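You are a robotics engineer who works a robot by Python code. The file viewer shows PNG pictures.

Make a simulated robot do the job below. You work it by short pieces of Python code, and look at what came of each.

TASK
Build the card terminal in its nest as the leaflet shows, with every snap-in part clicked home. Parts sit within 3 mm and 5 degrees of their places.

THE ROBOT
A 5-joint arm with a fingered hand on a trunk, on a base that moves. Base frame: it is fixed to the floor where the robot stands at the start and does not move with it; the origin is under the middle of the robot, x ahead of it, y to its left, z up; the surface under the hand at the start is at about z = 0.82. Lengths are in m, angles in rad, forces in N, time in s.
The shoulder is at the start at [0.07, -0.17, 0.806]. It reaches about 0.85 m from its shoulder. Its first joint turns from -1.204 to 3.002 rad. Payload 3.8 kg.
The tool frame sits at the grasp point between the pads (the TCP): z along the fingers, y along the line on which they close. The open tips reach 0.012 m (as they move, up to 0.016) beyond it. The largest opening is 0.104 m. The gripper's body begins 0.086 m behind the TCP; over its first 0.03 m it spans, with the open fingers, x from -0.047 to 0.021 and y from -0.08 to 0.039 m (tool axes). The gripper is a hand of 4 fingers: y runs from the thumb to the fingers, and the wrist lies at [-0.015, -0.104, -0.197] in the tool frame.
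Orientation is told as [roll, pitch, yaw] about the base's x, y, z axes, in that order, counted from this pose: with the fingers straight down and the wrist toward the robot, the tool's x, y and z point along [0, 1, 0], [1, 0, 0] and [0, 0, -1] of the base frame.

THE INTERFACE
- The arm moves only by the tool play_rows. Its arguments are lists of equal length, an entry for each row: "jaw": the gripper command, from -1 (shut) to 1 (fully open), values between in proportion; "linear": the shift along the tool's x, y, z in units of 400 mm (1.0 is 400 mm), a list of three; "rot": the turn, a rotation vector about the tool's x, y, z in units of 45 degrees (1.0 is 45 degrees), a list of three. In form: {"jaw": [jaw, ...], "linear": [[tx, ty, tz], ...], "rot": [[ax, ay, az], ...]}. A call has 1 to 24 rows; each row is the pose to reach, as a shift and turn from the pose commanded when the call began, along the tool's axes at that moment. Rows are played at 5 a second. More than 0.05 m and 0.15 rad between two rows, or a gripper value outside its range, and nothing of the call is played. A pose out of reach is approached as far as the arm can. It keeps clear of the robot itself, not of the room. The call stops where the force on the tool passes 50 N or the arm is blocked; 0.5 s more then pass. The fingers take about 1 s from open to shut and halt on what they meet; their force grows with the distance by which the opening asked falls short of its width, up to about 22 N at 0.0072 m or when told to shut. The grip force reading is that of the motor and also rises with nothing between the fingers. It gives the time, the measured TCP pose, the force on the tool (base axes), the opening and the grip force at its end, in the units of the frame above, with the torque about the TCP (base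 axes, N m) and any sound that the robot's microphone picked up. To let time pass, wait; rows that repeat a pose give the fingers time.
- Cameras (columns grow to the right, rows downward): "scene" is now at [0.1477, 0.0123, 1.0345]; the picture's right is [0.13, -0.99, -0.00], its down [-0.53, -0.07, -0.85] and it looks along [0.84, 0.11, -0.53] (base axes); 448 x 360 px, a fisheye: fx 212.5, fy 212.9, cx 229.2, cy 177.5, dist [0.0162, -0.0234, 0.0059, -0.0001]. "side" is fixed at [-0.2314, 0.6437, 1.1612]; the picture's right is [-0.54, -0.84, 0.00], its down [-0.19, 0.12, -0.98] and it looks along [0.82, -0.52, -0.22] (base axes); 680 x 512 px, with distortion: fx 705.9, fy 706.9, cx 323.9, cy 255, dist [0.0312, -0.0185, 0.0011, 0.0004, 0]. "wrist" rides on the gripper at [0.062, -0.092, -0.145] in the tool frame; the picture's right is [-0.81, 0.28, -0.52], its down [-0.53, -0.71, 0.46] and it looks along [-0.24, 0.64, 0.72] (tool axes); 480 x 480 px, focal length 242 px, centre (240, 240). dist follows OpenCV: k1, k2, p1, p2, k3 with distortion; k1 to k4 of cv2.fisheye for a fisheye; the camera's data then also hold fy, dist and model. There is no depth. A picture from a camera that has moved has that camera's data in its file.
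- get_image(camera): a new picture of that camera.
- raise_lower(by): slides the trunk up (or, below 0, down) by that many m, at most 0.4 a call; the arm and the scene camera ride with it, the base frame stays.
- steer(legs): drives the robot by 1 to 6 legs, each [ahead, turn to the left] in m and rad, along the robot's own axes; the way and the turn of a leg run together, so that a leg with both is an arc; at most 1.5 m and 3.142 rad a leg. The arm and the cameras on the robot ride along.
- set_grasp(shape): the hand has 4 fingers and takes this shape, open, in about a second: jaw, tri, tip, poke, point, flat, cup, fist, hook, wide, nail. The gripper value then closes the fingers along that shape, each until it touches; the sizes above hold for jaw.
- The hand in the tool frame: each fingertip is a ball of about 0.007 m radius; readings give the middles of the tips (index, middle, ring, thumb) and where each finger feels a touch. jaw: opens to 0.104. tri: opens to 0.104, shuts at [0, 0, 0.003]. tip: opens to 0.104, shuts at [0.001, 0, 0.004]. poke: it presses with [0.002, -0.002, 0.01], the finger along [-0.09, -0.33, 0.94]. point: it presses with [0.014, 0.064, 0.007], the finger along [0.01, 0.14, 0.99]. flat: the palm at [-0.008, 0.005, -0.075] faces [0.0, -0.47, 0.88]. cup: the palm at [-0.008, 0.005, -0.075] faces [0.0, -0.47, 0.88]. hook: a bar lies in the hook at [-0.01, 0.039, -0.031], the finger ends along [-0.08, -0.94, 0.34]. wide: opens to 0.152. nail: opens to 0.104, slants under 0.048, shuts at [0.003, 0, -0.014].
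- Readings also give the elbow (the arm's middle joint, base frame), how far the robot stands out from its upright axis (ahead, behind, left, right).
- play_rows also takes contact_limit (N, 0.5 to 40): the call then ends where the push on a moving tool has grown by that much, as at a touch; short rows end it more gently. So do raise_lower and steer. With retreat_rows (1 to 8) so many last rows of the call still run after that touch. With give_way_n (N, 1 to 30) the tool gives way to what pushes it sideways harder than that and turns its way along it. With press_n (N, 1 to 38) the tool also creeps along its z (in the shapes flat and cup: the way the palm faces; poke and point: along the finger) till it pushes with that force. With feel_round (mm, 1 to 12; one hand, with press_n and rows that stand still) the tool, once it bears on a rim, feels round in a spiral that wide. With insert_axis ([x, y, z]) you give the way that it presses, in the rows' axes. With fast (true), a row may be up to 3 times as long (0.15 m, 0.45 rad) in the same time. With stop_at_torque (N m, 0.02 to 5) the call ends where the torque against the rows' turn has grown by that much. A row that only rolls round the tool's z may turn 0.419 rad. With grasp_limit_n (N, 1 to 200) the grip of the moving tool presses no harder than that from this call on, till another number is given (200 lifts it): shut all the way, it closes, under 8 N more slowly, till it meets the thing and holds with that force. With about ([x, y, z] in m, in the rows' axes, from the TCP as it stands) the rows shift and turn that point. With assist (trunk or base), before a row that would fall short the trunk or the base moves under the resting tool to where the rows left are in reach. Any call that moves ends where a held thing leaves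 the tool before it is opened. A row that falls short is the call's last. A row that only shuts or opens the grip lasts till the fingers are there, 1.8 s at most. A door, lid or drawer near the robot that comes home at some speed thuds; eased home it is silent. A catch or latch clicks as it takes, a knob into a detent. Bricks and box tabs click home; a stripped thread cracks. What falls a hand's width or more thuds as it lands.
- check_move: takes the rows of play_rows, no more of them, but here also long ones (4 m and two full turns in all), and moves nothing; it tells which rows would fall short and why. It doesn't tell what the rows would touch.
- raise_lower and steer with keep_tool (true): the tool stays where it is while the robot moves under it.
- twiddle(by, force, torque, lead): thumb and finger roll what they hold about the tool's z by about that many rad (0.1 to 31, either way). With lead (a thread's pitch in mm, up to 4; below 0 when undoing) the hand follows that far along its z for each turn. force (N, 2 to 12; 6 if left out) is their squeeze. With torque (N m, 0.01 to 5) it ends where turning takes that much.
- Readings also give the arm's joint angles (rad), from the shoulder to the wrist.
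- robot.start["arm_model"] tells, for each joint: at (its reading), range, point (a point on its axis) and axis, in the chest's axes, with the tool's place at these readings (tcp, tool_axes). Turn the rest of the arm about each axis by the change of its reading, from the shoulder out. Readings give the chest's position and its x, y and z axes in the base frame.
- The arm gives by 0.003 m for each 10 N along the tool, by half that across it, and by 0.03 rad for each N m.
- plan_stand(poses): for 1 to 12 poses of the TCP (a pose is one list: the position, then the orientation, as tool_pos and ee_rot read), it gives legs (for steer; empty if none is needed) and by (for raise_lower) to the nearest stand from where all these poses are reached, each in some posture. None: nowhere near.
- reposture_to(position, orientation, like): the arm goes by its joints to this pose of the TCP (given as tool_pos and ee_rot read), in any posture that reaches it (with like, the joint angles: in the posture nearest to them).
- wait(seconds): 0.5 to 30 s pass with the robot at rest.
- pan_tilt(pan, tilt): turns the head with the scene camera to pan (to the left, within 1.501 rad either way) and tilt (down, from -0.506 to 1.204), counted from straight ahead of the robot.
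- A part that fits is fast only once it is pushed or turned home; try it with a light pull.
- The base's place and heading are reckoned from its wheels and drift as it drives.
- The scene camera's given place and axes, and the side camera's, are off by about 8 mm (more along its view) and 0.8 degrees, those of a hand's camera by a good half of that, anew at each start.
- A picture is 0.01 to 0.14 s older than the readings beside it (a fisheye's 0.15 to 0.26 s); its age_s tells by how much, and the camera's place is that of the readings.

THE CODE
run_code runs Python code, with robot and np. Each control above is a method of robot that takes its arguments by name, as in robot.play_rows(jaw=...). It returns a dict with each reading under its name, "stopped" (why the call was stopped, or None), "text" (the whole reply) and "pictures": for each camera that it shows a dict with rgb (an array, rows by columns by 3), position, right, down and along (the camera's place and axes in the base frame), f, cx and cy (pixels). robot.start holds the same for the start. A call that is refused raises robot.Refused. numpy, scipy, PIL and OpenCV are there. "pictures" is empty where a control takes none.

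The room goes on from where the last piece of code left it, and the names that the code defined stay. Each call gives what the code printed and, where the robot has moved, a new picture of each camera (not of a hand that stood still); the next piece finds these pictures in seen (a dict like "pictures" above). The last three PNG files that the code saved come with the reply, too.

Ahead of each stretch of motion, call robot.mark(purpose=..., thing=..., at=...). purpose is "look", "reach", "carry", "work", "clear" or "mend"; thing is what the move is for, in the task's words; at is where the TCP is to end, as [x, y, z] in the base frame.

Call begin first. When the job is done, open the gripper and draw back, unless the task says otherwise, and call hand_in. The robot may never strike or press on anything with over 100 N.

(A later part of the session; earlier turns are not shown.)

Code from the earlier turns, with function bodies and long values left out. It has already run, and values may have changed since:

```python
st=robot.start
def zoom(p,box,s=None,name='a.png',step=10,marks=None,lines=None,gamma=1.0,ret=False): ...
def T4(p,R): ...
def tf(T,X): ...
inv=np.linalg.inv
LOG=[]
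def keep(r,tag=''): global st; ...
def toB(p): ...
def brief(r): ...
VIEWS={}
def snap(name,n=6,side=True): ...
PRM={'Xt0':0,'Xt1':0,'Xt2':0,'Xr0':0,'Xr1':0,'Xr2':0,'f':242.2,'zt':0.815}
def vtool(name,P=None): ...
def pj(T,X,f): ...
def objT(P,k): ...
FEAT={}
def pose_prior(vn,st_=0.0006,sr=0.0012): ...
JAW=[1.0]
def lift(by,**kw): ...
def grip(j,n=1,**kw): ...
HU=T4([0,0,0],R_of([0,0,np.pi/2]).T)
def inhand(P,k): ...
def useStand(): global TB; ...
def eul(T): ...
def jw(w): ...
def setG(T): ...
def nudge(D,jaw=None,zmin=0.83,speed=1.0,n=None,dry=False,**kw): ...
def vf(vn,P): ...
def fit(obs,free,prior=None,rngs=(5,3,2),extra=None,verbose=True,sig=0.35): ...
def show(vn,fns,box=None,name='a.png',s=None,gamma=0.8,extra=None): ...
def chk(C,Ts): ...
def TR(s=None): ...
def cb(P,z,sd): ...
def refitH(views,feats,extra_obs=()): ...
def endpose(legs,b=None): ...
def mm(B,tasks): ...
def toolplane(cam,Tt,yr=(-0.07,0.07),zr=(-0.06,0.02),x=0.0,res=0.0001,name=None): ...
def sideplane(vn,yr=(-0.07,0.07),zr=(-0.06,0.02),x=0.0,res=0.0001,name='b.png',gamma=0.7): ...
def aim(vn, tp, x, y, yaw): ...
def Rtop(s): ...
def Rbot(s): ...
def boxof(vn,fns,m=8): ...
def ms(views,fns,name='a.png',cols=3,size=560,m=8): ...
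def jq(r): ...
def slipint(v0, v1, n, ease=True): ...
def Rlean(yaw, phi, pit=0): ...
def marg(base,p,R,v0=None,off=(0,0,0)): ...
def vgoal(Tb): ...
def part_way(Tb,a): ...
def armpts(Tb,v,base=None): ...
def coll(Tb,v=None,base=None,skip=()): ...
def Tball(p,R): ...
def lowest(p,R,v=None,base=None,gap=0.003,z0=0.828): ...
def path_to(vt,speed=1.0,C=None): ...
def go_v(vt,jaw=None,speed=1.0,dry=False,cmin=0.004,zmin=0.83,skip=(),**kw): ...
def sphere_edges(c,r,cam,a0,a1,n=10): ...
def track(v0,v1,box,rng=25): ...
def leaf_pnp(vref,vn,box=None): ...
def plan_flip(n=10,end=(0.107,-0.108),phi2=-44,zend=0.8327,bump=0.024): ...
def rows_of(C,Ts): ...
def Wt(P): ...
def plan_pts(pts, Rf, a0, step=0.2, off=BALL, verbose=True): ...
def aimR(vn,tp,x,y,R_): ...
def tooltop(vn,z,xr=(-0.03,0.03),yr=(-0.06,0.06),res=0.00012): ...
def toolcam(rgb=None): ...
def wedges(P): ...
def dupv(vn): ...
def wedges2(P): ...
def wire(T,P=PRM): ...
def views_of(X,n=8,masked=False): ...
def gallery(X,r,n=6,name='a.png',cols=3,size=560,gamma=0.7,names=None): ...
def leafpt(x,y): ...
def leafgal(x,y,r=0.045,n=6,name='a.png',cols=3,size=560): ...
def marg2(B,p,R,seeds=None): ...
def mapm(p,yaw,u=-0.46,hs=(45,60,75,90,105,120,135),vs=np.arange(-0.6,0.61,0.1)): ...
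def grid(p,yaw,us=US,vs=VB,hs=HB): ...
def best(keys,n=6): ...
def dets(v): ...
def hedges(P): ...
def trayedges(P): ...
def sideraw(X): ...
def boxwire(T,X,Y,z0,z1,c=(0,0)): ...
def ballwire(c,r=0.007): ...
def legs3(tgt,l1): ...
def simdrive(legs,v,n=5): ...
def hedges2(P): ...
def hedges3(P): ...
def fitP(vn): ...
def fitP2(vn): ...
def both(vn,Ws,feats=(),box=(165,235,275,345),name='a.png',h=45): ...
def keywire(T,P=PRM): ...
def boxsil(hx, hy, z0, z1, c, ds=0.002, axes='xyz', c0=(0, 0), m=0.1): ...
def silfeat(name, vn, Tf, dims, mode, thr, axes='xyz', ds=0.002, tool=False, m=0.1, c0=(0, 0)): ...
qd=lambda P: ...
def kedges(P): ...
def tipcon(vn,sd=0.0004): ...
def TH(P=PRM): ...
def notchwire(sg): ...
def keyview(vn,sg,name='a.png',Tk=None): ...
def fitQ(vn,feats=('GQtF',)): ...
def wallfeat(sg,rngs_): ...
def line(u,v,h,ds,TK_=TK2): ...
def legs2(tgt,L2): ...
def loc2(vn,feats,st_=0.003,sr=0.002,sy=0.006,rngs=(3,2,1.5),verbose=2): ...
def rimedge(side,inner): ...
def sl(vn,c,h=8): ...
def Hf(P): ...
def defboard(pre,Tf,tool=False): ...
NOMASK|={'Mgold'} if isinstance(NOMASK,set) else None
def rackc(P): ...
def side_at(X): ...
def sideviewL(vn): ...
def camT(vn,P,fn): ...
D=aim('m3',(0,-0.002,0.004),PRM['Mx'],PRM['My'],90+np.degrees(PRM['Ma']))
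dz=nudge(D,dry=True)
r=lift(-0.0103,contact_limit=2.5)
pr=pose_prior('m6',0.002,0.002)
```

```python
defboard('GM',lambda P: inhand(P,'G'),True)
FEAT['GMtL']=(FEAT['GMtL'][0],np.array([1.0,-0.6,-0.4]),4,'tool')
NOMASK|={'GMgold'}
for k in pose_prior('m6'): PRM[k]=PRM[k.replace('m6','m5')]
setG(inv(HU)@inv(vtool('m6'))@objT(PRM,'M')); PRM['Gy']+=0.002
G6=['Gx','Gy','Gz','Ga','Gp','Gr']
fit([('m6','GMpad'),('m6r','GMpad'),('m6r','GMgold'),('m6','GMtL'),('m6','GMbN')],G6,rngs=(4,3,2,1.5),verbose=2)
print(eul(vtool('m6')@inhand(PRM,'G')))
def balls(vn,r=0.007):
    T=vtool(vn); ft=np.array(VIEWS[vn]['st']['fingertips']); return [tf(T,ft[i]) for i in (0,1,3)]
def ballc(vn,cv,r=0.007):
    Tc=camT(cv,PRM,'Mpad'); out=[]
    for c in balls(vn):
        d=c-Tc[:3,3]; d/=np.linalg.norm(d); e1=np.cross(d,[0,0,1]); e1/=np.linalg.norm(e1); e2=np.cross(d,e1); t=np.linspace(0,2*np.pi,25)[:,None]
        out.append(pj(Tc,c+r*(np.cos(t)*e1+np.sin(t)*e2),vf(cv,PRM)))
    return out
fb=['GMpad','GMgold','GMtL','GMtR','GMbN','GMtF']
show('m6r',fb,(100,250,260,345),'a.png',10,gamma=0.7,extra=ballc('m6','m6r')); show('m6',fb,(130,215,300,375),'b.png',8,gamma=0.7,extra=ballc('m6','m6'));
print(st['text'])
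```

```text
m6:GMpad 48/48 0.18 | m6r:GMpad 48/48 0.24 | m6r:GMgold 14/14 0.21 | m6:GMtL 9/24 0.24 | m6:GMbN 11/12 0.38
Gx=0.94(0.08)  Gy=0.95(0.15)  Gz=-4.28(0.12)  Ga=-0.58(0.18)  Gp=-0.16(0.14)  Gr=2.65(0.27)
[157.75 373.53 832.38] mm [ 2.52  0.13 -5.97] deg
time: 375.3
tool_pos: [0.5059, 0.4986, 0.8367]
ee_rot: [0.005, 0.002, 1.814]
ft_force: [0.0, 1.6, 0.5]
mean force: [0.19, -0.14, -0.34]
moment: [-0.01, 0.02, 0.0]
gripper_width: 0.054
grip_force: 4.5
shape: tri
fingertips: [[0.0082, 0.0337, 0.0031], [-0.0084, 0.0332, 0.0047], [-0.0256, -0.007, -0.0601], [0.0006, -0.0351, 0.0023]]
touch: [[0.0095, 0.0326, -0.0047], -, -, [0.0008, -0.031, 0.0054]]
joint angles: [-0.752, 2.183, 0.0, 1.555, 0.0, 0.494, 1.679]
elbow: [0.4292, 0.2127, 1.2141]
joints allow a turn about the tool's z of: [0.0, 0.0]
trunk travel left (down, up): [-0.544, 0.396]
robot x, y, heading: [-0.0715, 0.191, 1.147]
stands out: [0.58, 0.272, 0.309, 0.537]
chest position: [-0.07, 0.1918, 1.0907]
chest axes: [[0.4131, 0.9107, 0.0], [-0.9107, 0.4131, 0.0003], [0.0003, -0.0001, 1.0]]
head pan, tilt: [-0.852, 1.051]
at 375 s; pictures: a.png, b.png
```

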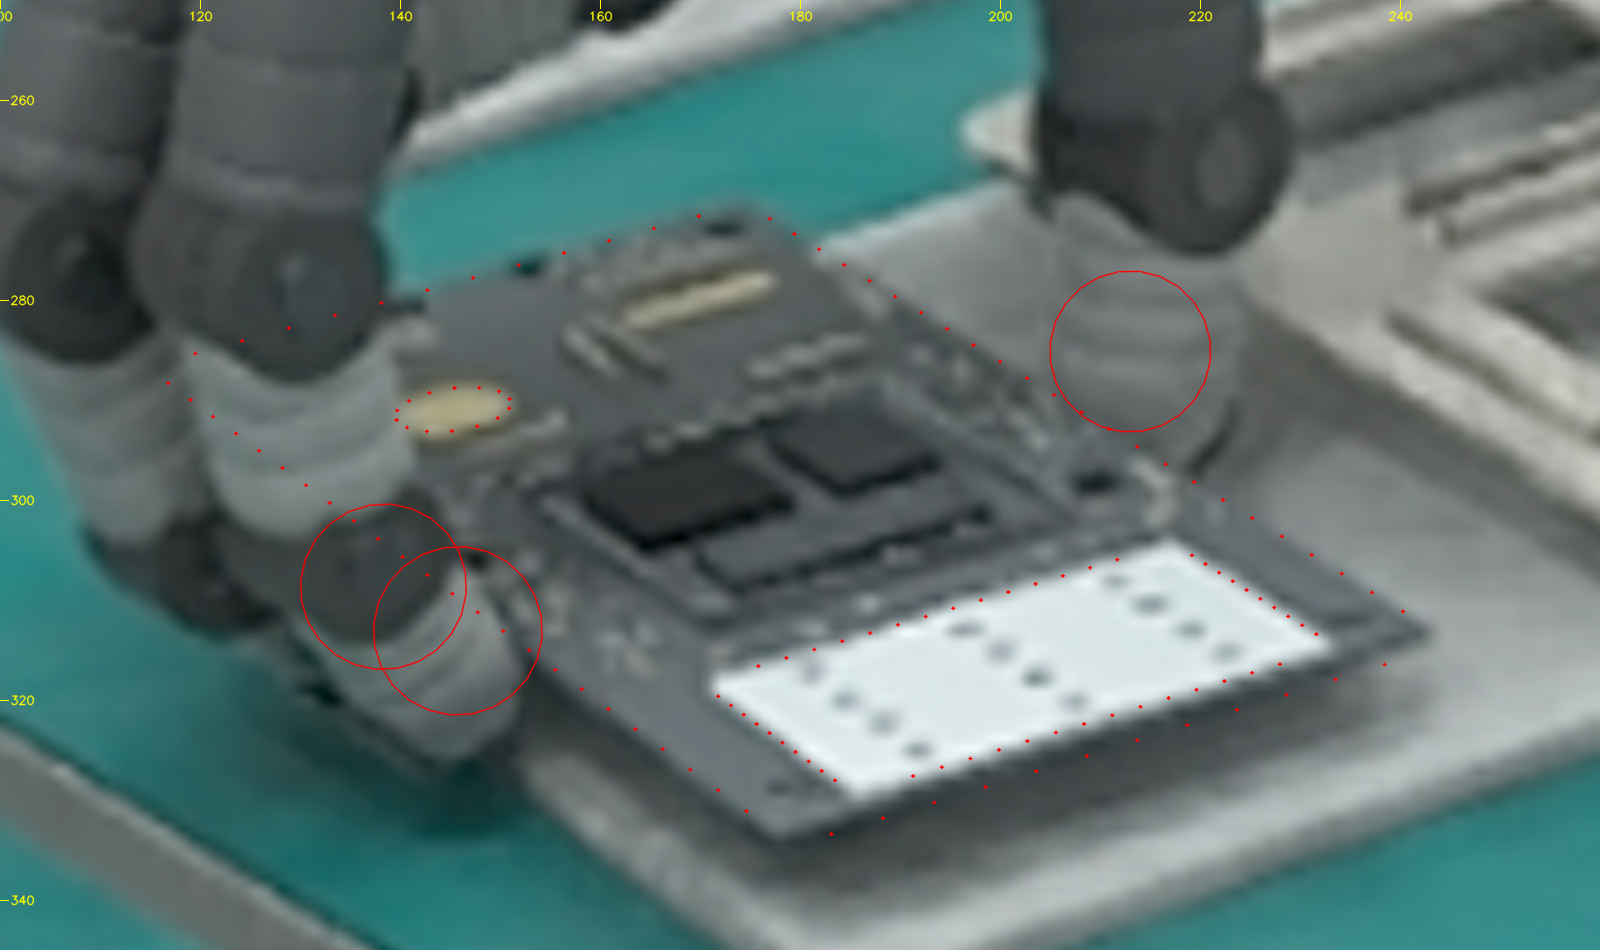

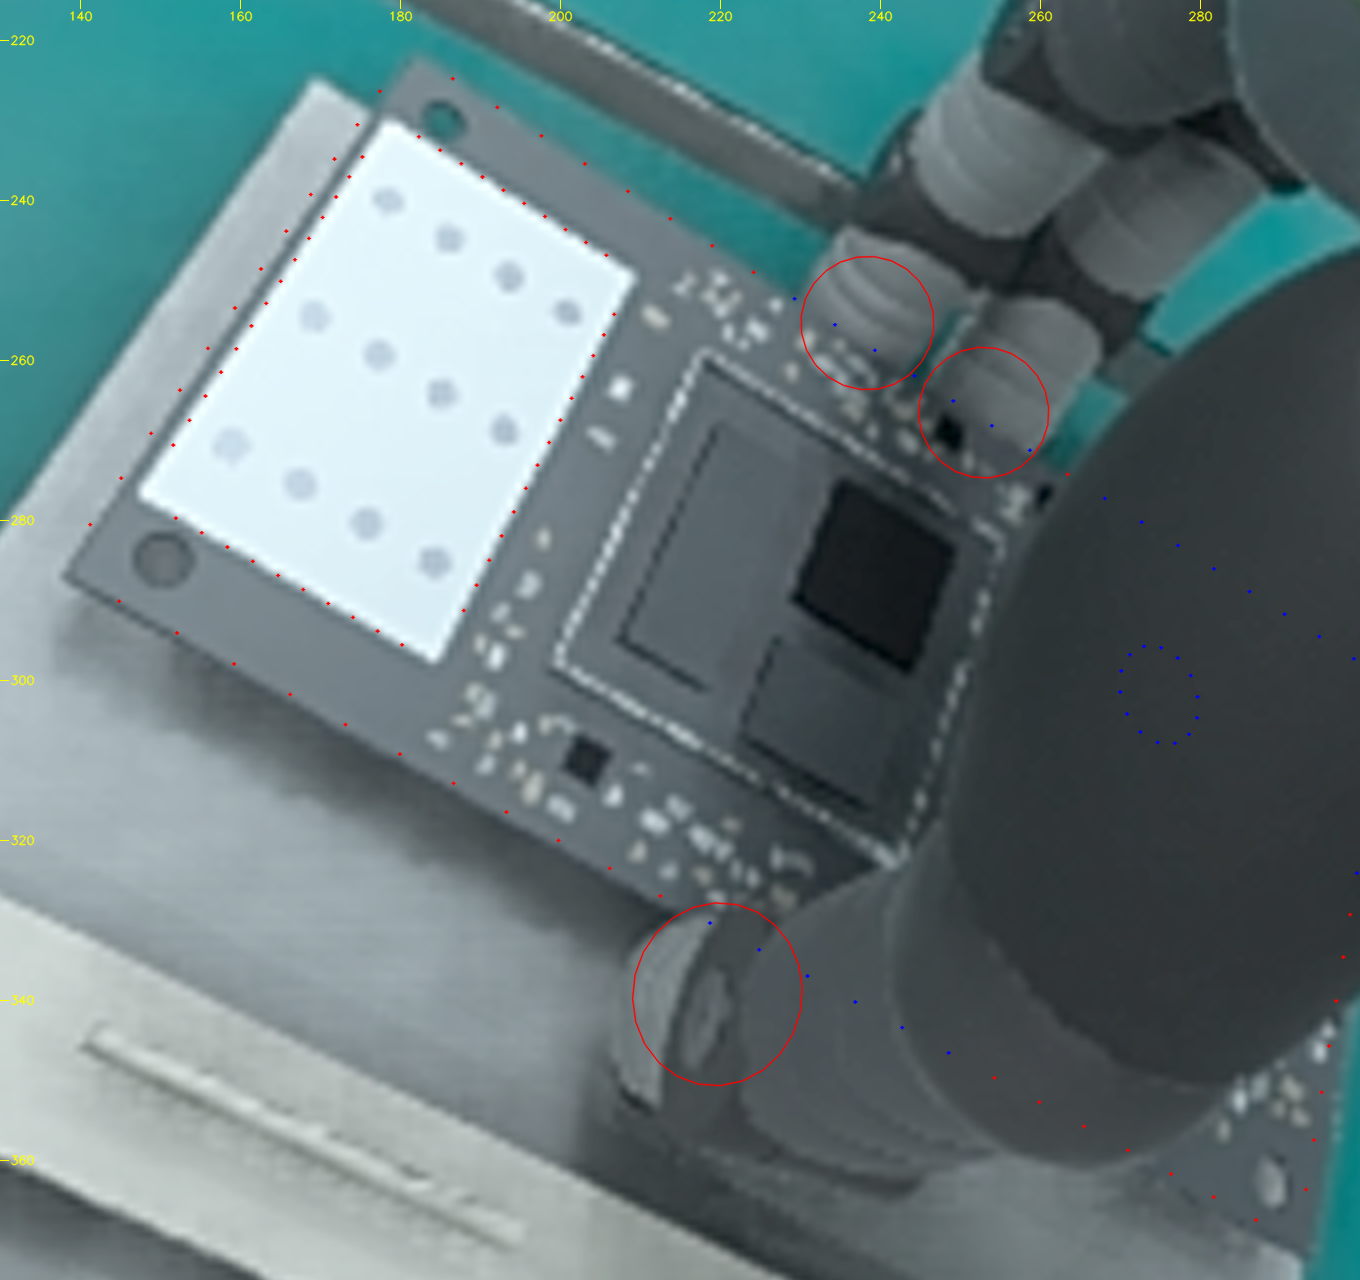

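```python
for i in range(2):
    r=keep(robot.wait(seconds=0.5),'wait'); brief(r); print(r['fingertips'])
```

```text
t 375.8 stop None | tcp [158.  373.6 837.1] rpy [ 0.29  0.11 84.63] | F [-0.6, 0.1, 0.3] M [0.04, 0.0, 0.02] | w 0.0461 gf 5.1 | base [-487.2  274.7] 46.3 chest 1.0907
   >> mean force: [0.06, 0.01, -0.03]
   >> touch: [[0.01, 0.0321, -0.0113], -, -, [0.0003, -0.0245, 0.0026]]
[[0.009, 0.0312, 0.0035], [-0.0088, 0.0275, 0.0024], [-0.0249, -0.0062, -0.0624], [0.0003, -0.0318, 0.0028]]
t 376.3 stop None | tcp [158.1 373.7 836.7] rpy [ 0.29  0.23 84.63] | F [-0.7, 0.3, 0.8] M [0.02, 0.0, 0.01] | w 0.0431 gf 5.6 | base [-487.2  274.9] 46.29 chest 1.0907
   >> mean force: [-0.03, -0.39, 0.03]
   >> touch: [[0.0103, 0.0322, -0.0189], -, -, [0.0011, -0.0228, 0.0036]]
[[0.0093, 0.029, 0.0042], [-0.0092, 0.0249, 0.003], [-0.0251, -0.0045, -0.0648], [-0.0006, -0.03, 0.0025]]
at 376 s; pictures: scene, wrist, side
```

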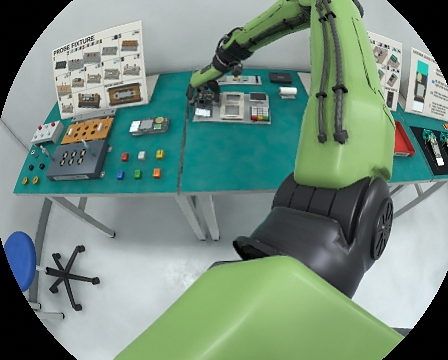

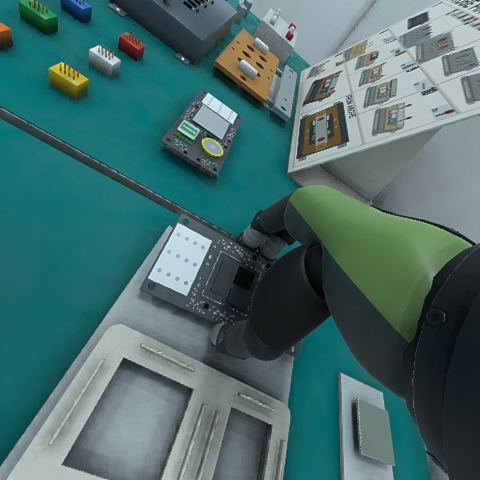

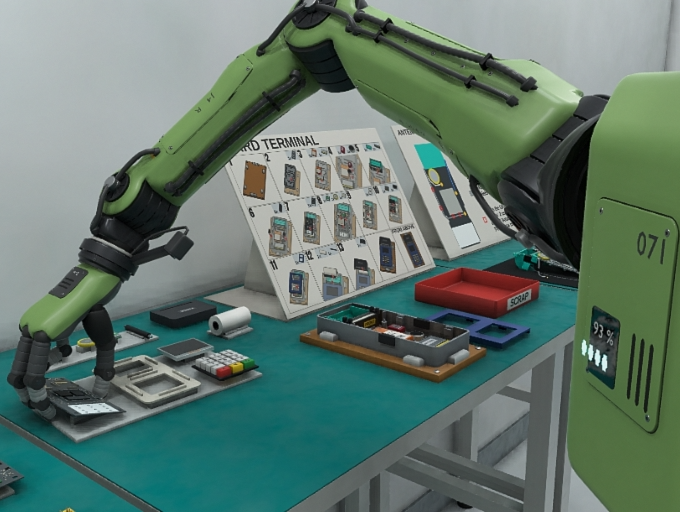

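```python
robot.mark(purpose='mend',thing='main board',at=list(st['tool_pos']))
r=keep(robot.play_rows(jaw=[jw(w) for w in (0.048,0.052,0.056,0.060,0.064,0.068,0.068)],linear=[[0,0,0]]*7,rot=[[0,0,0]]*7),'grip'); JAW[0]=jw(0.068); brief(r); print(r['fingertips'])
snap('m7'); sideviewL('m7')
show('m7r',['Mpad','Mgold'],(90,230,290,350),'a.png',8,gamma=0.7);
```

```text
t 379.3 stop None | tcp [158.  373.7 836.6] rpy [ 0.29  0.23 84.63] | F [-0.4, 0.4, 0.1] M [0.01, 0.05, -0.01] | w 0.068 gf 0.0 | base [-487.2  274.9] 46.29 chest 1.0907
   >> mean force: [0.08, -0.02, -0.04]
   >> joints allow a turn about the tool's z of: [0.0, 0.0]
[[0.0089, 0.0404, 0.0038], [-0.0091, 0.0415, 0.0041], [-0.0245, -0.0069, -0.0552], [0.0002, -0.042, 0.0027]]
at 379 s; pictures: scene, wrist, side, a.png
```

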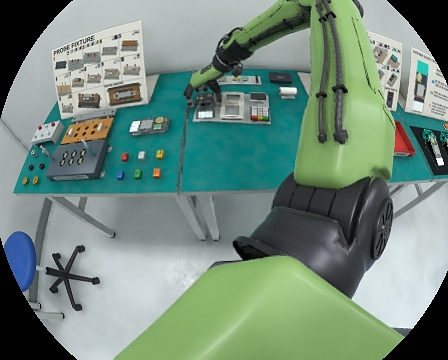

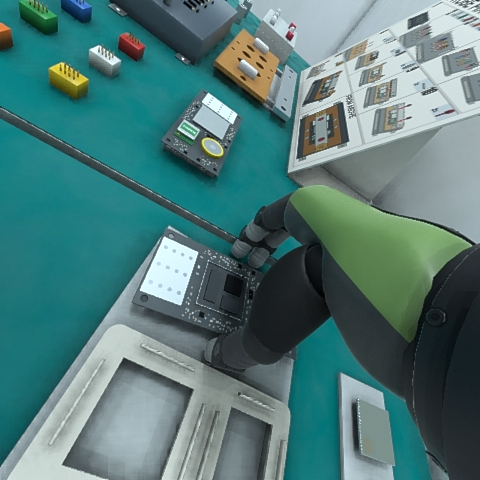

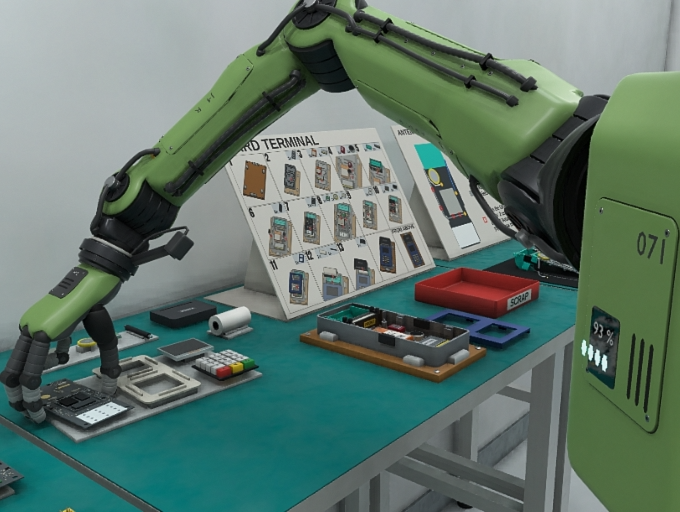

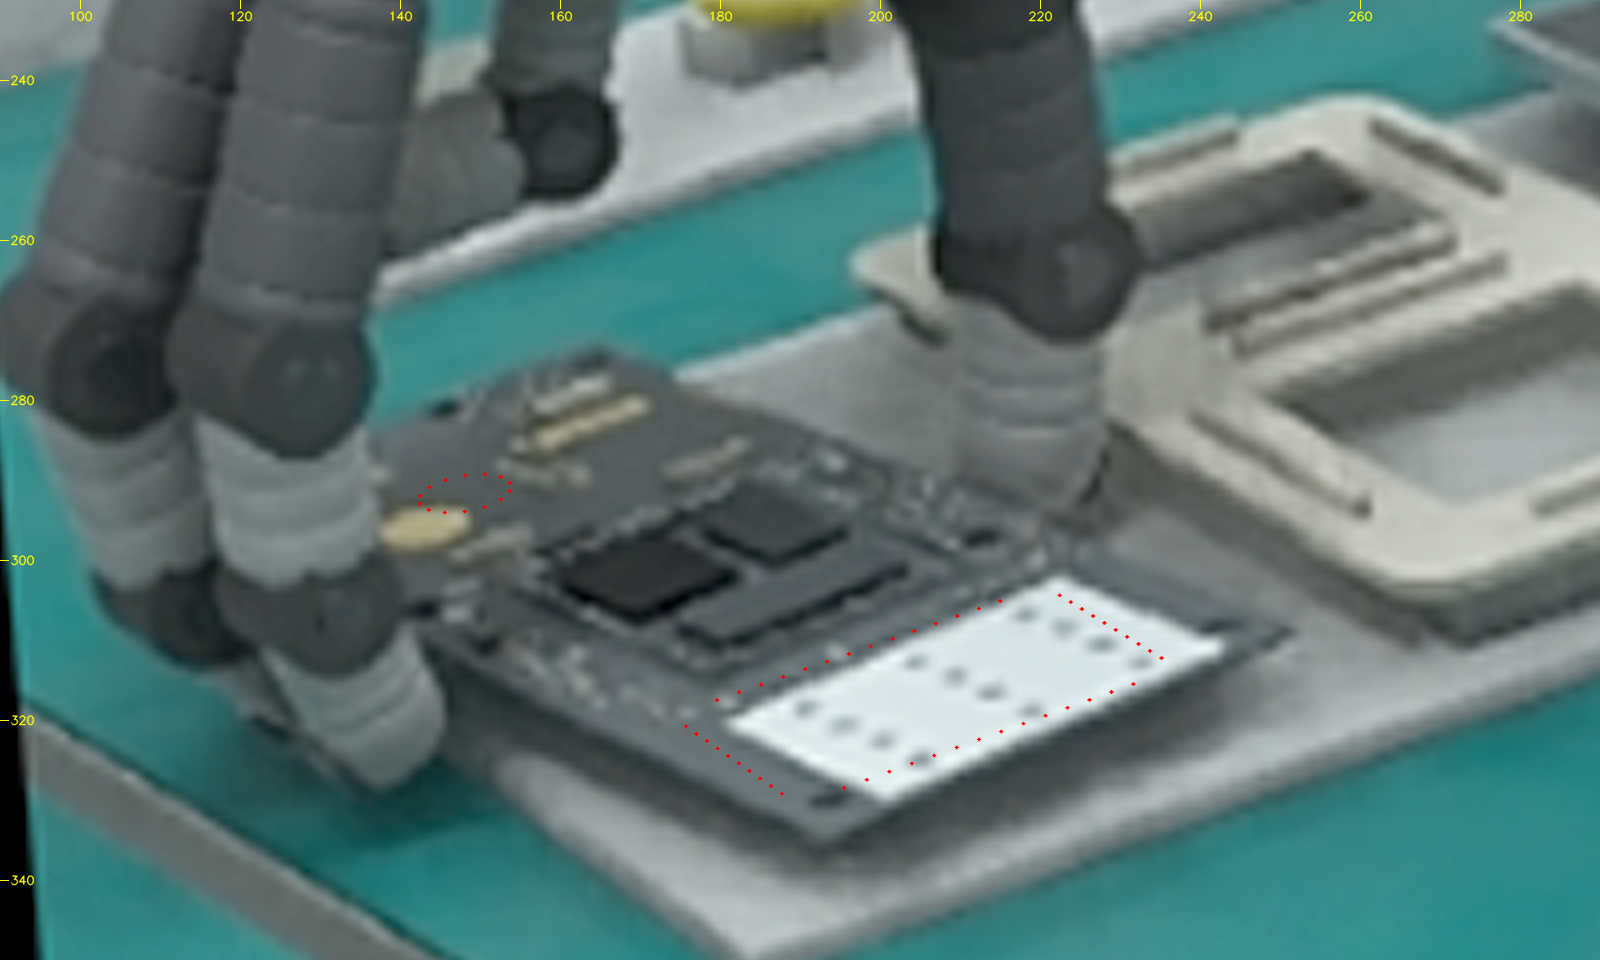

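```python
import re
print(type(LOG),len(LOG),type(LOG[-1]), (LOG[-1].keys() if isinstance(LOG[-1],dict) else [type(x) for x in LOG[-1]]))
rows=[]
for L in LOG:
    d=L if isinstance(L,dict) else [x for x in L if isinstance(x,dict)][0]
    t=d.get('text','')
    m=re.search(r'touch: (.*)',t)
    if m and d.get('grip_force',0)>1.5 and d.get('shape')=='tri':
        tt=eval(m.group(1).replace('-,','None,').replace('-]','None]'))
        rows.append((d['time'],d['gripper_width'],d['grip_force'],tt,d['fingertips']))
for t,w,g,tt,ft in rows[::max(1,len(rows)//45)]:
    print('%.0f w%.1f g%.1f'%(t,w*1000,g),' | '.join('-' if tt[i] is None else 'dy%.1f z%.1f tip%.1f'%((tt[i][1]-ft[i][1])*1000,tt[i][2]*1000,ft[i][2]*1000) for i in (0,1,3)))
```

```text
<class 'list'> 206 <class 'tuple'> [<class 'str'>, <class 'dict'>]
64 w50.2 g12.2 dy-4.6 z3.3 tip4.7 | dy-4.2 z2.9 tip3.3 | dy4.6 z3.4 tip3.2
65 w49.8 g11.8 dy-5.0 z4.0 tip4.7 | dy-4.7 z3.0 tip3.3 | dy3.7 z3.1 tip3.2
70 w49.0 g11.8 dy-4.8 z4.0 tip4.7 | dy-5.4 z4.3 tip4.0 | dy4.3 z2.5 tip3.2
72 w49.0 g11.7 dy-4.6 z4.2 tip4.7 | dy-5.5 z3.8 tip4.0 | dy4.8 z2.4 tip3.2
73 w49.0 g12.2 dy-4.5 z4.0 tip4.7 | dy-5.3 z3.9 tip4.0 | dy5.1 z2.5 tip3.3
75 w49.3 g11.6 dy-4.4 z3.8 tip4.7 | dy-4.7 z4.0 tip4.0 | dy4.6 z2.4 tip3.0
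118 w28.7 g6.7 dy-4.6 z4.1 tip3.5 | dy-5.5 z3.8 tip4.1 | dy2.8 z6.0 tip3.4
120 w28.2 g6.7 dy-4.4 z4.5 tip3.5 | dy-4.7 z3.8 tip4.3 | dy5.8 z3.7 tip3.4
122 w28.2 g7.1 dy-5.3 z3.2 tip3.5 | dy-4.3 z4.1 tip4.3 | dy6.3 z4.1 tip3.4
125 w28.2 g6.5 dy-4.4 z3.3 tip3.5 | dy-4.3 z4.5 tip4.3 | dy6.0 z4.0 tip3.4
132 w30.9 g8.7 dy-4.5 z3.5 tip3.1 | dy-6.1 z3.6 tip3.3 | dy5.5 z3.7 tip2.5
133 w29.7 g9.3 dy-5.5 z4.4 tip3.8 | dy-5.4 z4.2 tip3.3 | dy6.2 z3.5 tip2.5
135 w29.7 g9.0 dy-5.7 z4.3 tip3.8 | dy-5.3 z4.0 tip3.3 | dy6.4 z2.7 tip2.5
136 w29.7 g8.9 dy-4.8 z3.2 tip3.8 | dy-5.6 z4.1 tip3.3 | dy6.4 z2.0 tip2.5
139 w29.7 g9.1 dy-5.7 z4.9 tip3.8 | dy-5.8 z4.2 tip3.3 | dy5.4 z3.6 tip2.5
140 w30.9 g8.8 dy-4.3 z3.2 tip2.8 | dy-4.5 z3.7 tip3.4 | dy5.0 z2.4 tip2.5
141 w31.2 g9.6 dy-4.8 z3.8 tip2.8 | dy-5.8 z3.9 tip4.6 | dy3.7 z1.2 tip2.3
148 w0.2 g8.8 dy-0.3 z8.2 tip2.9 | - | dy-0.6 z7.8 tip1.8
257 w0.2 g3.8 dy-4.6 z6.1 tip5.8 | dy-3.3 z11.3 tip5.4 | dy6.6 z4.0 tip3.6
258 w0.2 g3.3 dy-4.6 z2.8 tip3.9 | dy-5.1 z6.4 tip6.0 | dy5.2 z5.6 tip3.7
262 w0.2 g3.8 dy-4.0 z2.7 tip3.9 | dy-5.3 z6.4 tip3.4 | dy6.2 z4.3 tip3.7
265 w0.2 g3.7 dy-3.9 z2.4 tip3.9 | dy-5.4 z6.0 tip3.4 | dy5.8 z4.2 tip3.7
266 w0.2 g3.8 dy-3.6 z2.1 tip3.9 | dy-5.9 z5.8 tip3.4 | dy5.5 z3.5 tip3.7
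268 w0.2 g4.3 dy-4.0 z2.7 tip3.5 | dy-5.7 z6.4 tip3.4 | dy4.5 z4.3 tip3.9
269 w0.2 g3.4 dy-4.0 z2.2 tip3.5 | dy-5.2 z5.9 tip3.4 | dy4.7 z4.4 tip3.9
270 w0.2 g3.9 dy-4.9 z3.7 tip4.1 | dy-5.1 z7.3 tip4.3 | dy5.8 z4.7 tip3.9
284 w8.4 g6.4 dy-6.1 z3.7 tip3.3 | dy-3.8 z4.2 tip4.3 | dy6.3 z3.0 tip3.2
285 w8.6 g5.9 dy-4.2 z3.7 tip3.3 | dy-4.6 z3.7 tip4.1 | dy5.4 z2.8 tip3.3
291 w8.8 g5.7 dy-5.6 z3.4 tip3.3 | dy-5.5 z3.9 tip4.1 | dy5.9 z2.7 tip3.3
295 w8.8 g6.0 dy-7.4 z3.9 tip3.3 | dy-5.3 z4.2 tip4.1 | dy5.8 z2.6 tip3.3
299 w8.6 g5.8 dy-4.9 z3.9 tip3.4 | dy-4.6 z3.6 tip3.9 | dy5.5 z3.1 tip3.3
300 w6.3 g5.7 dy-7.0 z4.7 tip4.3 | dy-5.7 z4.3 tip4.3 | dy5.0 z3.6 tip3.7
302 w6.2 g6.3 dy-6.4 z4.1 tip4.3 | dy-5.5 z4.0 tip4.3 | dy5.1 z5.3 tip3.7
303 w6.2 g5.9 dy-7.4 z3.8 tip4.3 | dy-5.5 z3.5 tip4.3 | dy4.8 z3.8 tip3.7
304 w8.3 g6.4 dy-5.2 z3.8 tip3.8 | dy-5.1 z4.0 tip4.3 | dy4.9 z3.0 tip3.0
305 w8.3 g6.5 dy-5.5 z4.4 tip3.8 | dy-4.2 z4.1 tip4.3 | dy5.6 z2.6 tip3.0
306 w8.4 g5.9 dy-6.0 z4.5 tip3.8 | dy-3.9 z3.8 tip4.3 | dy5.3 z3.5 tip3.7
307 w8.4 g5.7 dy-5.5 z4.2 tip3.8 | dy-4.5 z3.9 tip4.3 | dy2.5 z5.3 tip3.7
320 w2.9 g3.7 dy-5.3 z3.8 tip4.0 | dy-5.5 z5.8 tip4.0 | dy5.7 z3.0 tip2.6
321 w2.9 g4.3 dy-5.2 z4.0 tip4.0 | dy-5.1 z4.0 tip4.0 | dy5.6 z2.5 tip2.6
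325 w3.8 g4.8 dy-6.0 z4.1 tip4.0 | dy-6.0 z3.7 tip3.5 | dy5.6 z2.7 tip2.6
326 w3.8 g3.8 dy-6.4 z4.1 tip4.0 | dy-5.7 z4.5 tip3.5 | dy5.7 z3.1 tip2.6
326 w3.8 g4.4 dy-5.1 z3.8 tip4.0 | dy-5.9 z4.5 tip3.5 | dy5.7 z2.7 tip2.6
326 w3.8 g4.3 dy-6.8 z3.4 tip4.0 | dy-6.1 z3.7 tip3.5 | dy5.8 z3.2 tip2.6
327 w3.8 g4.2 dy-6.5 z3.4 tip4.0 | dy-6.1 z3.4 tip3.5 | dy6.2 z3.7 tip2.6
328 w2.2 g4.1 dy-5.5 z3.4 tip4.0 | dy-6.2 z4.2 tip3.5 | dy5.5 z2.1 tip3.4
329 w2.4 g4.0 dy-6.3 z4.4 tip4.0 | dy-6.2 z4.0 tip3.5 | dy5.3 z2.8 tip3.0
330 w2.8 g3.9 dy-3.7 z4.5 tip4.5 | dy-5.5 z3.0 tip4.3 | dy5.1 z2.9 tip3.0
335 w0.0 g5.1 - | - | dy1.7 z8.7 tip2.3
350 w0.0 g3.6 dy-5.3 z4.4 tip4.7 | dy-5.0 z4.5 tip5.2 | dy6.4 z4.5 tip3.3
351 w0.0 g4.0 dy-6.0 z4.9 tip4.7 | dy-5.3 z4.8 tip5.2 | dy6.5 z4.9 tip3.3
352 w0.0 g3.6 dy-4.9 z5.2 tip4.7 | dy-4.9 z5.0 tip5.2 | dy6.3 z4.8 tip4.7
355 w0.0 g3.9 dy-5.2 z5.0 tip4.7 | dy-5.3 z4.9 tip5.2 | dy5.9 z5.6 tip5.1
356 w0.0 g3.6 dy-4.7 z4.9 tip4.7 | dy-4.6 z5.5 tip5.2 | dy6.4 z4.4 tip5.1
357 w0.0 g4.1 dy-5.9 z4.8 tip4.7 | dy-4.1 z4.8 tip5.2 | dy6.4 z5.5 tip5.1
358 w0.0 g3.8 dy-5.6 z5.2 tip4.7 | dy-4.6 z4.9 tip5.2 | dy5.3 z4.9 tip5.1
359 w0.0 g4.2 dy-4.5 z5.3 tip4.7 | dy-4.8 z5.3 tip5.2 | dy3.9 z5.7 tip5.1
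375 w54.0 g4.5 dy-1.1 z-4.7 tip3.1 | - | dy4.1 z5.4 tip2.3
376 w46.1 g5.1 dy0.9 z-11.3 tip3.5 | - | dy7.3 z2.6 tip2.8
376 w43.1 g5.6 dy3.2 z-18.9 tip4.2 | - | dy7.2 z3.6 tip2.5
at 379 s; pictures: none, as the robot has not moved
```

```python
M0=objT(PRM,'M').copy()
for k in pose_prior('m7'): PRM[k]=PRM[k.replace('m7','m5')]
PRM['Ma']+=np.radians(7); PRM['My']+=0.0005; PRM['MT']=0.0012
show('m7',['Mpad','MtL','MbR','MbN'],(120,215,300,375),'b.png',7,gamma=0.7)
pr=pose_prior('m7',0.0008,0.001)
fit([('m7','Mpad'),('m7r','Mpad'),('m7r','Mgold'),('m7','MtL'),('m7','ZbN')],['Mx','My','Ma']+list(pr),pr,rngs=(5,3,2,1.5),verbose=2)
print('board in tool',eul(inv(HU)@inv(vtool('m7'))@objT(PRM,'M')),eul(vtool('m7')))
show('m7r',['Mpad','Mgold','MtR','MtL'],(100,250,260,345),'a.png',10,gamma=0.7,extra=ballc('m7','m7r',0.006));
```

```text
m7:Mpad 48/48 0.16 | m7r:Mpad 48/48 0.22 | m7r:Mgold 14/14 0.36 | m7:MtL 13/24 0.46 | m7:ZbN 19/30 0.12
Mx=153.90(0.11)  My=373.61(0.19)  Ma=2.76(0.18)  m7.t0=-1.15(0.09)  m7.t1=-0.46(0.28)  m7.t2=0.11(0.41)  m7.r0=0.00(0.06)  m7.r1=0.01(0.06)  m7.r2=-0.01(0.05)
board in tool [-2.96  0.11 -5.  ] mm [ 0.18 -0.32  8.13] deg [156.86 373.24 836.71] mm [-179.77   -0.29  174.63] deg
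at 379 s; pictures: b.png, a.png
```

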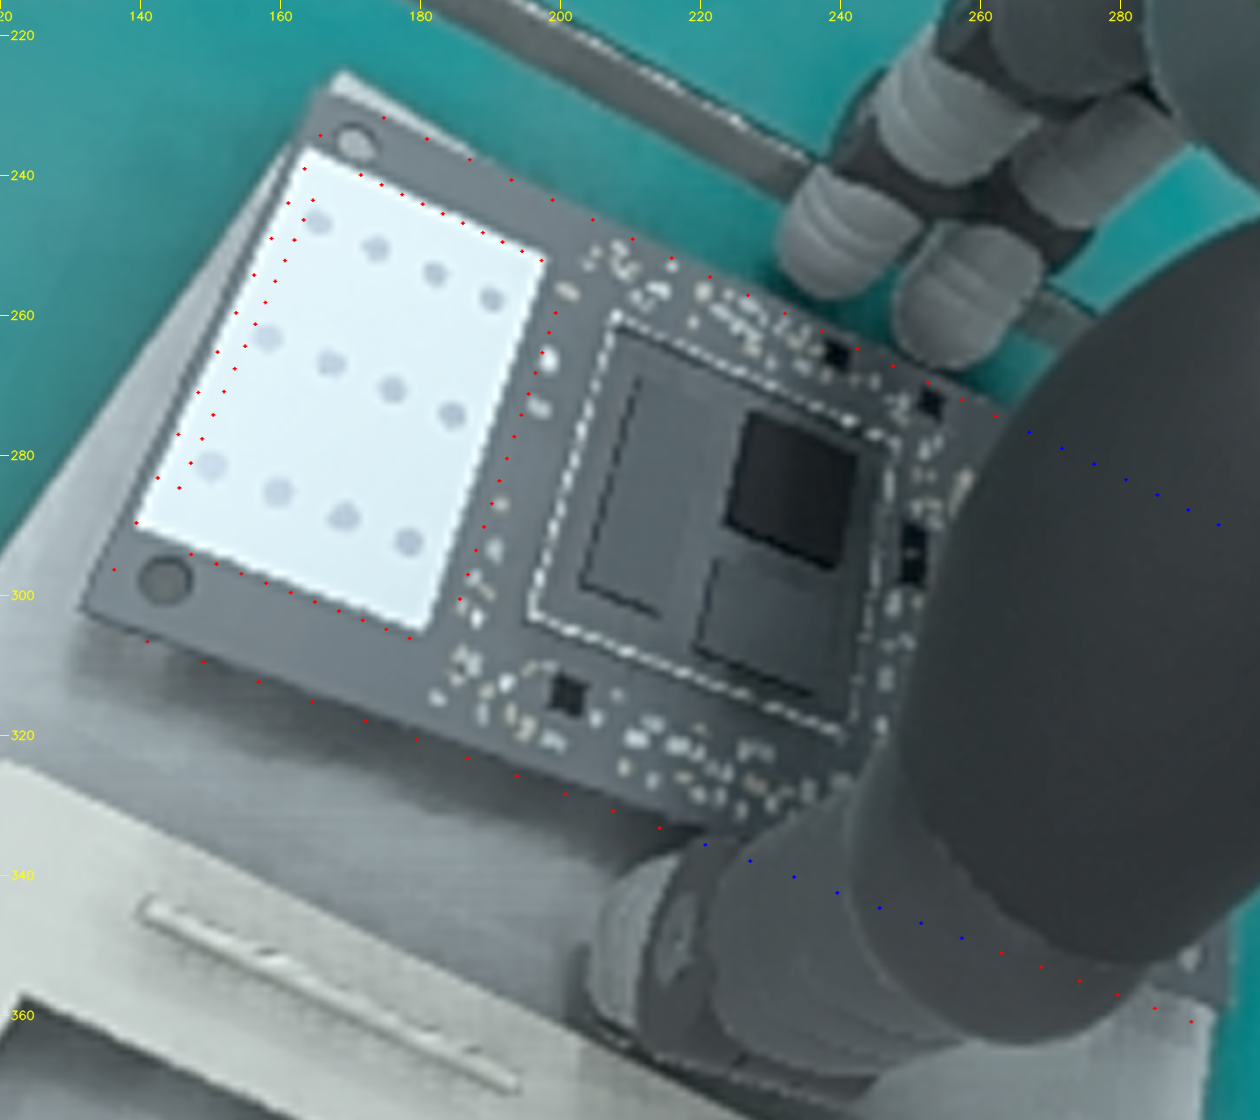

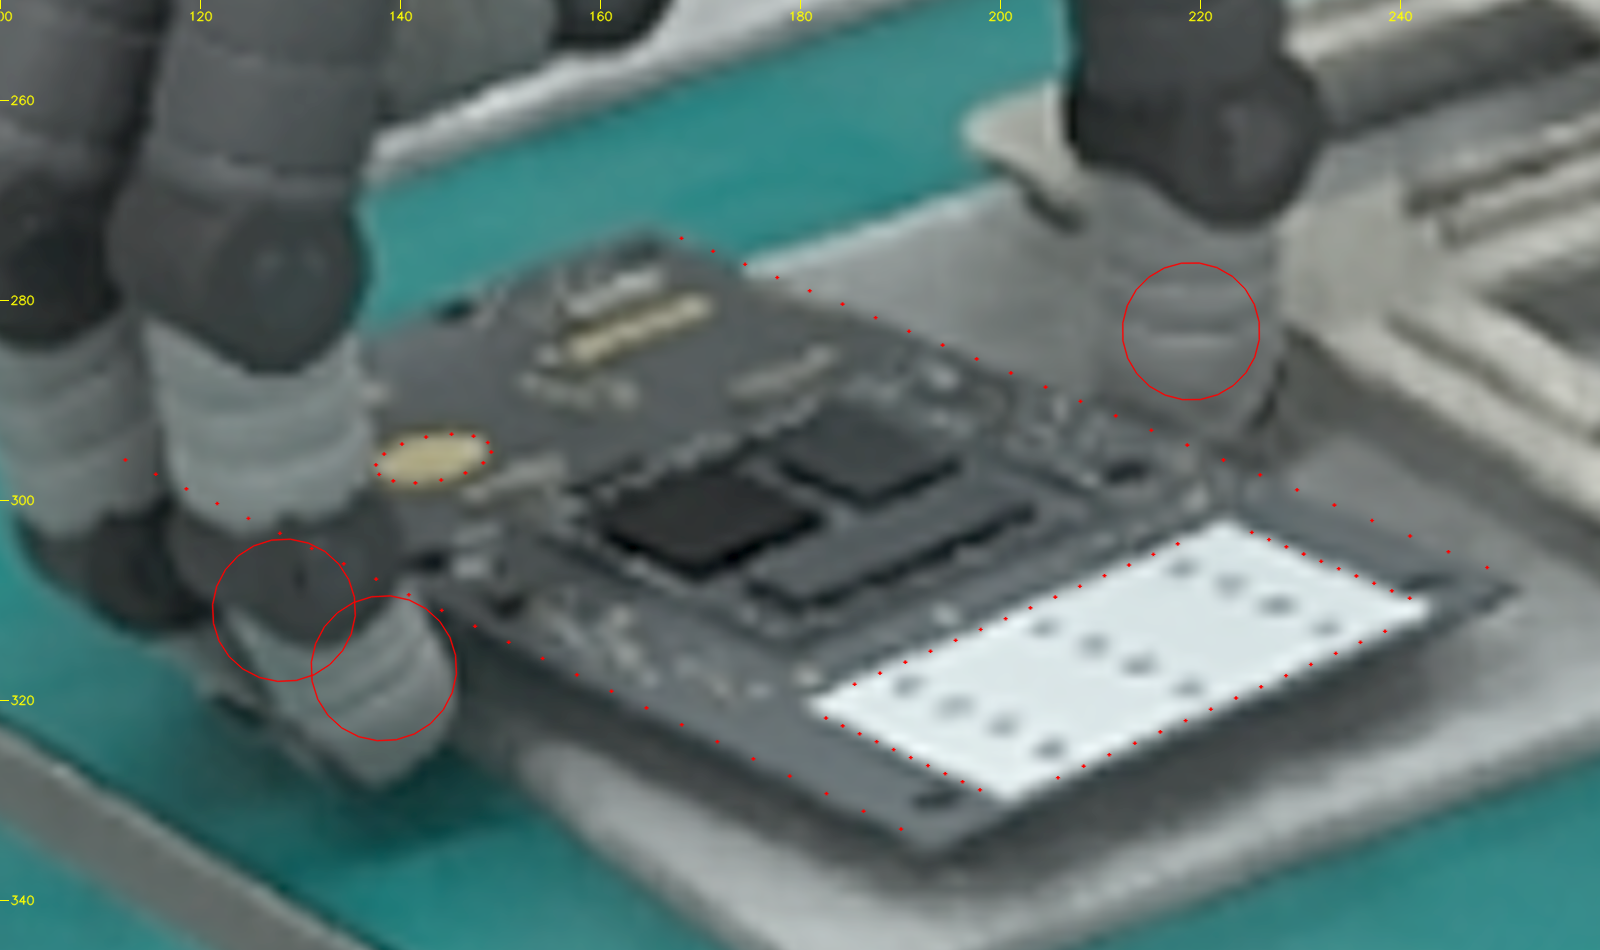

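```python
T=vtool('m7'); Rt=Rlean(90+np.degrees(PRM['Ma']),0,-1.8)
Tt=T4([0,0,0],Rt); tp=np.array([-0.0008,0.0012,0.005]); Tt[:3,3]=np.array([PRM['Mx'],PRM['My'],tf(T,tp)[2]])-Rt@tp
D=Tt@inv(T); dz=nudge(D,dry=True); print(dz,eul(Tt),eul(T))
print(tf(Tt,[0,-0.04,0.011]),tf(Tt,[0,0.04,0.011]),tf(T,[0,-0.04,0.011]))
```

```text
nudge mm [-3.65 -1.01 24.27] chest off 1.9
0.02426605504106394 [153.17 372.22 836.66] mm [ 178.2     0.   -177.24] deg [156.86 373.24 836.71] mm [-179.77   -0.29  174.63] deg
[0.1551 0.3326 0.8244] [0.1512 0.4125 0.8269] [0.1531 0.3334 0.8259]
at 379 s; pictures: scene, wrist, side
```

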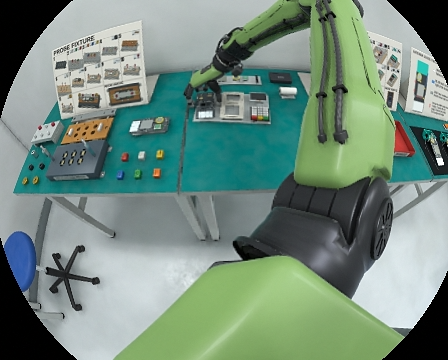

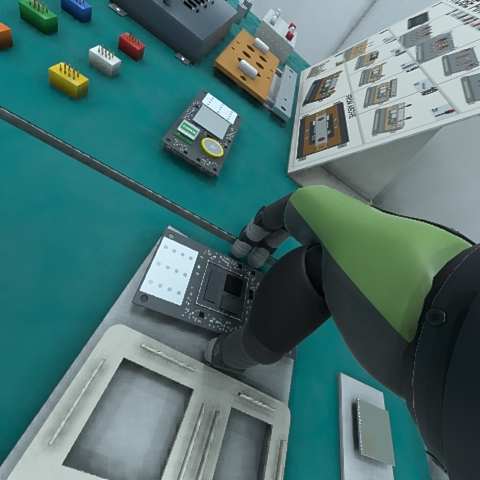

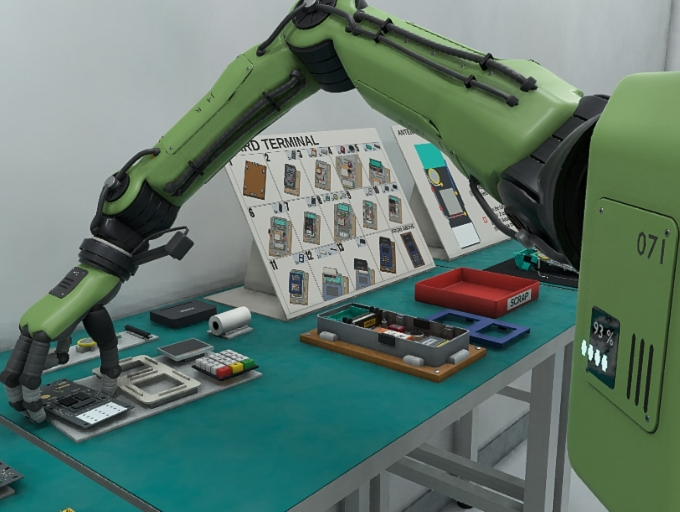

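```python
robot.mark(purpose='mend',thing='main board',at=list(toB([0.153,0.372,0.836])))
nudge(D,jaw=jw(0.066))
lift(-0.012)
snap('m8'); sideviewL('m8')
pr=pose_prior('m8',0.002,0.003)
fit([('m8',f) for f in ['Mpad','MtL','ZbN']],list(pr),pr,rngs=(4,3,2,1.5),verbose=2)
print('board in tool',eul(inv(HU)@inv(vtool('m8'))@objT(PRM,'M')),eul(vtool('m8')))
```

```text
nudge mm [-3.65 -1.01 24.27] chest off 1.9
t 380.6 stop None | tcp [153.8 372.3 861.6] rpy [ 0.11 -2.18 92.94] | F [-0.3, 0.3, -0.2] M [0.01, -0.01, 0.02] | w 0.0655 gf 0.0 | base [-487.2  274.8] 46.31 chest 1.0883
   >> joints allow a turn about the tool's z of: [0.0, 0.0]
t 381.5 stop None | tcp [153.1 370.9 849.1] rpy [-0.23 -2.01 92.65] | F [0.1, 0.5, 0.7] M [0.01, 0.03, -0.02] | w 0.0655 gf 0.2 | base [-487.2  274.8] 46.3 chest 1.0812
m8:Mpad 48/48 0.10 | m8:MtL 15/24 0.23 | m8:ZbN 18/30 0.21
m8.t0=-0.13(0.09)  m8.t1=0.52(0.30)  m8.t2=-0.03(0.51)  m8.r0=0.01(0.16)  m8.r1=-0.01(0.16)  m8.r2=0.02(0.08)
board in tool [  0.96   1.57 -17.42] mm [-2.02  0.24  0.08] deg [152.97 371.38 849.07] mm [ 177.98    0.24 -177.33] deg
at 382 s; pictures: scene, wrist, side
```

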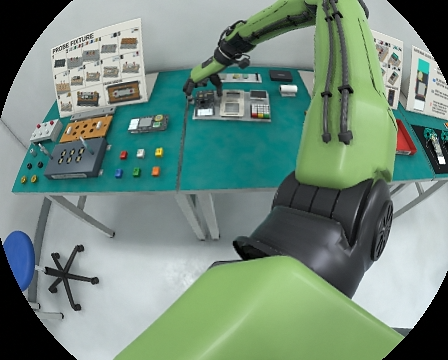

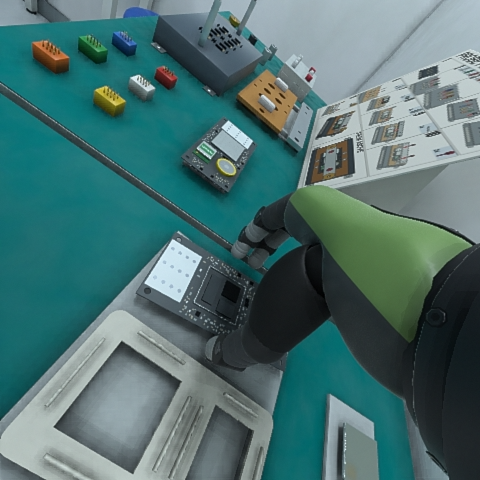

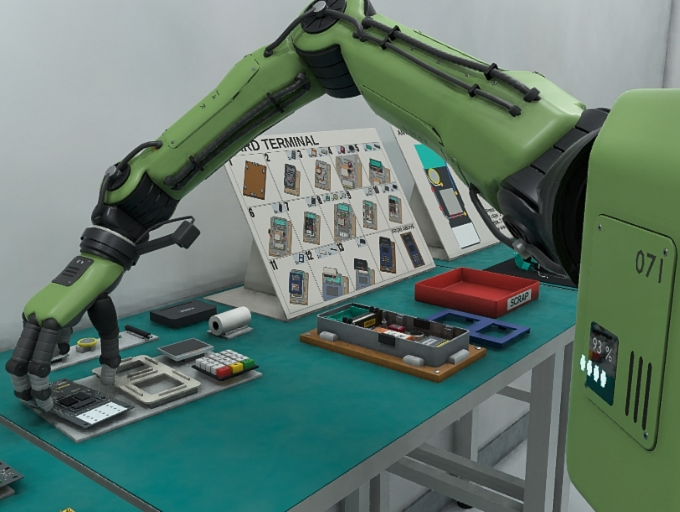

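```python
r=lift(-0.015,contact_limit=2)
snap('m9'); sideviewL('m9')
pr=pose_prior('m9',0.002,0.003)
fit([('m9',f) for f in ['Mpad','MtL','ZbN']],list(pr),pr,rngs=(4,3,2,1.5),verbose=2)
print('board in tool',eul(inv(HU)@inv(vtool('m9'))@objT(PRM,'M')),eul(vtool('m9')))
show('m9r',['Mpad','Mgold','MtR','MtL'],(100,250,260,345),'a.png',10,gamma=0.7,extra=ballc('m9','m9r',0.006));
```

```text
t 383.1 stop the force on the tool changed by as much as was asked; the commanded pose is now the measured one | tcp [153.8 370.5 837.5] rpy [ 0.11 -2.12 92.94] | F [-0.3, 0.6, 0.9] M [0.0, -0.03, 0.01] | w 0.0658 gf 0.0 | base [-487.2  274.6] 46.32 chest 1.0663
   >> touch: [-, -, -, [0.0042, -0.0459, 0.0119]]
   >> stopped: the force on the tool changed by as much as was asked; the commanded pose is now the measured one
m9:Mpad 48/48 0.11 | m9:MtL 13/24 0.44 | m9:ZbN 17/30 0.27
m9.t0=-0.58(0.08)  m9.t1=1.35(0.31)  m9.t2=-0.33(0.49)  m9.r0=-0.00(0.16)  m9.r1=-0.01(0.16)  m9.r2=-0.06(0.09)
board in tool [ 0.75  1.51 -5.51] mm [-2.12 -0.11 -0.12] deg [153.25 371.86 837.17] mm [ 177.88   -0.1  -177.12] deg
at 383 s; pictures: scene, wrist, side, a.png
```

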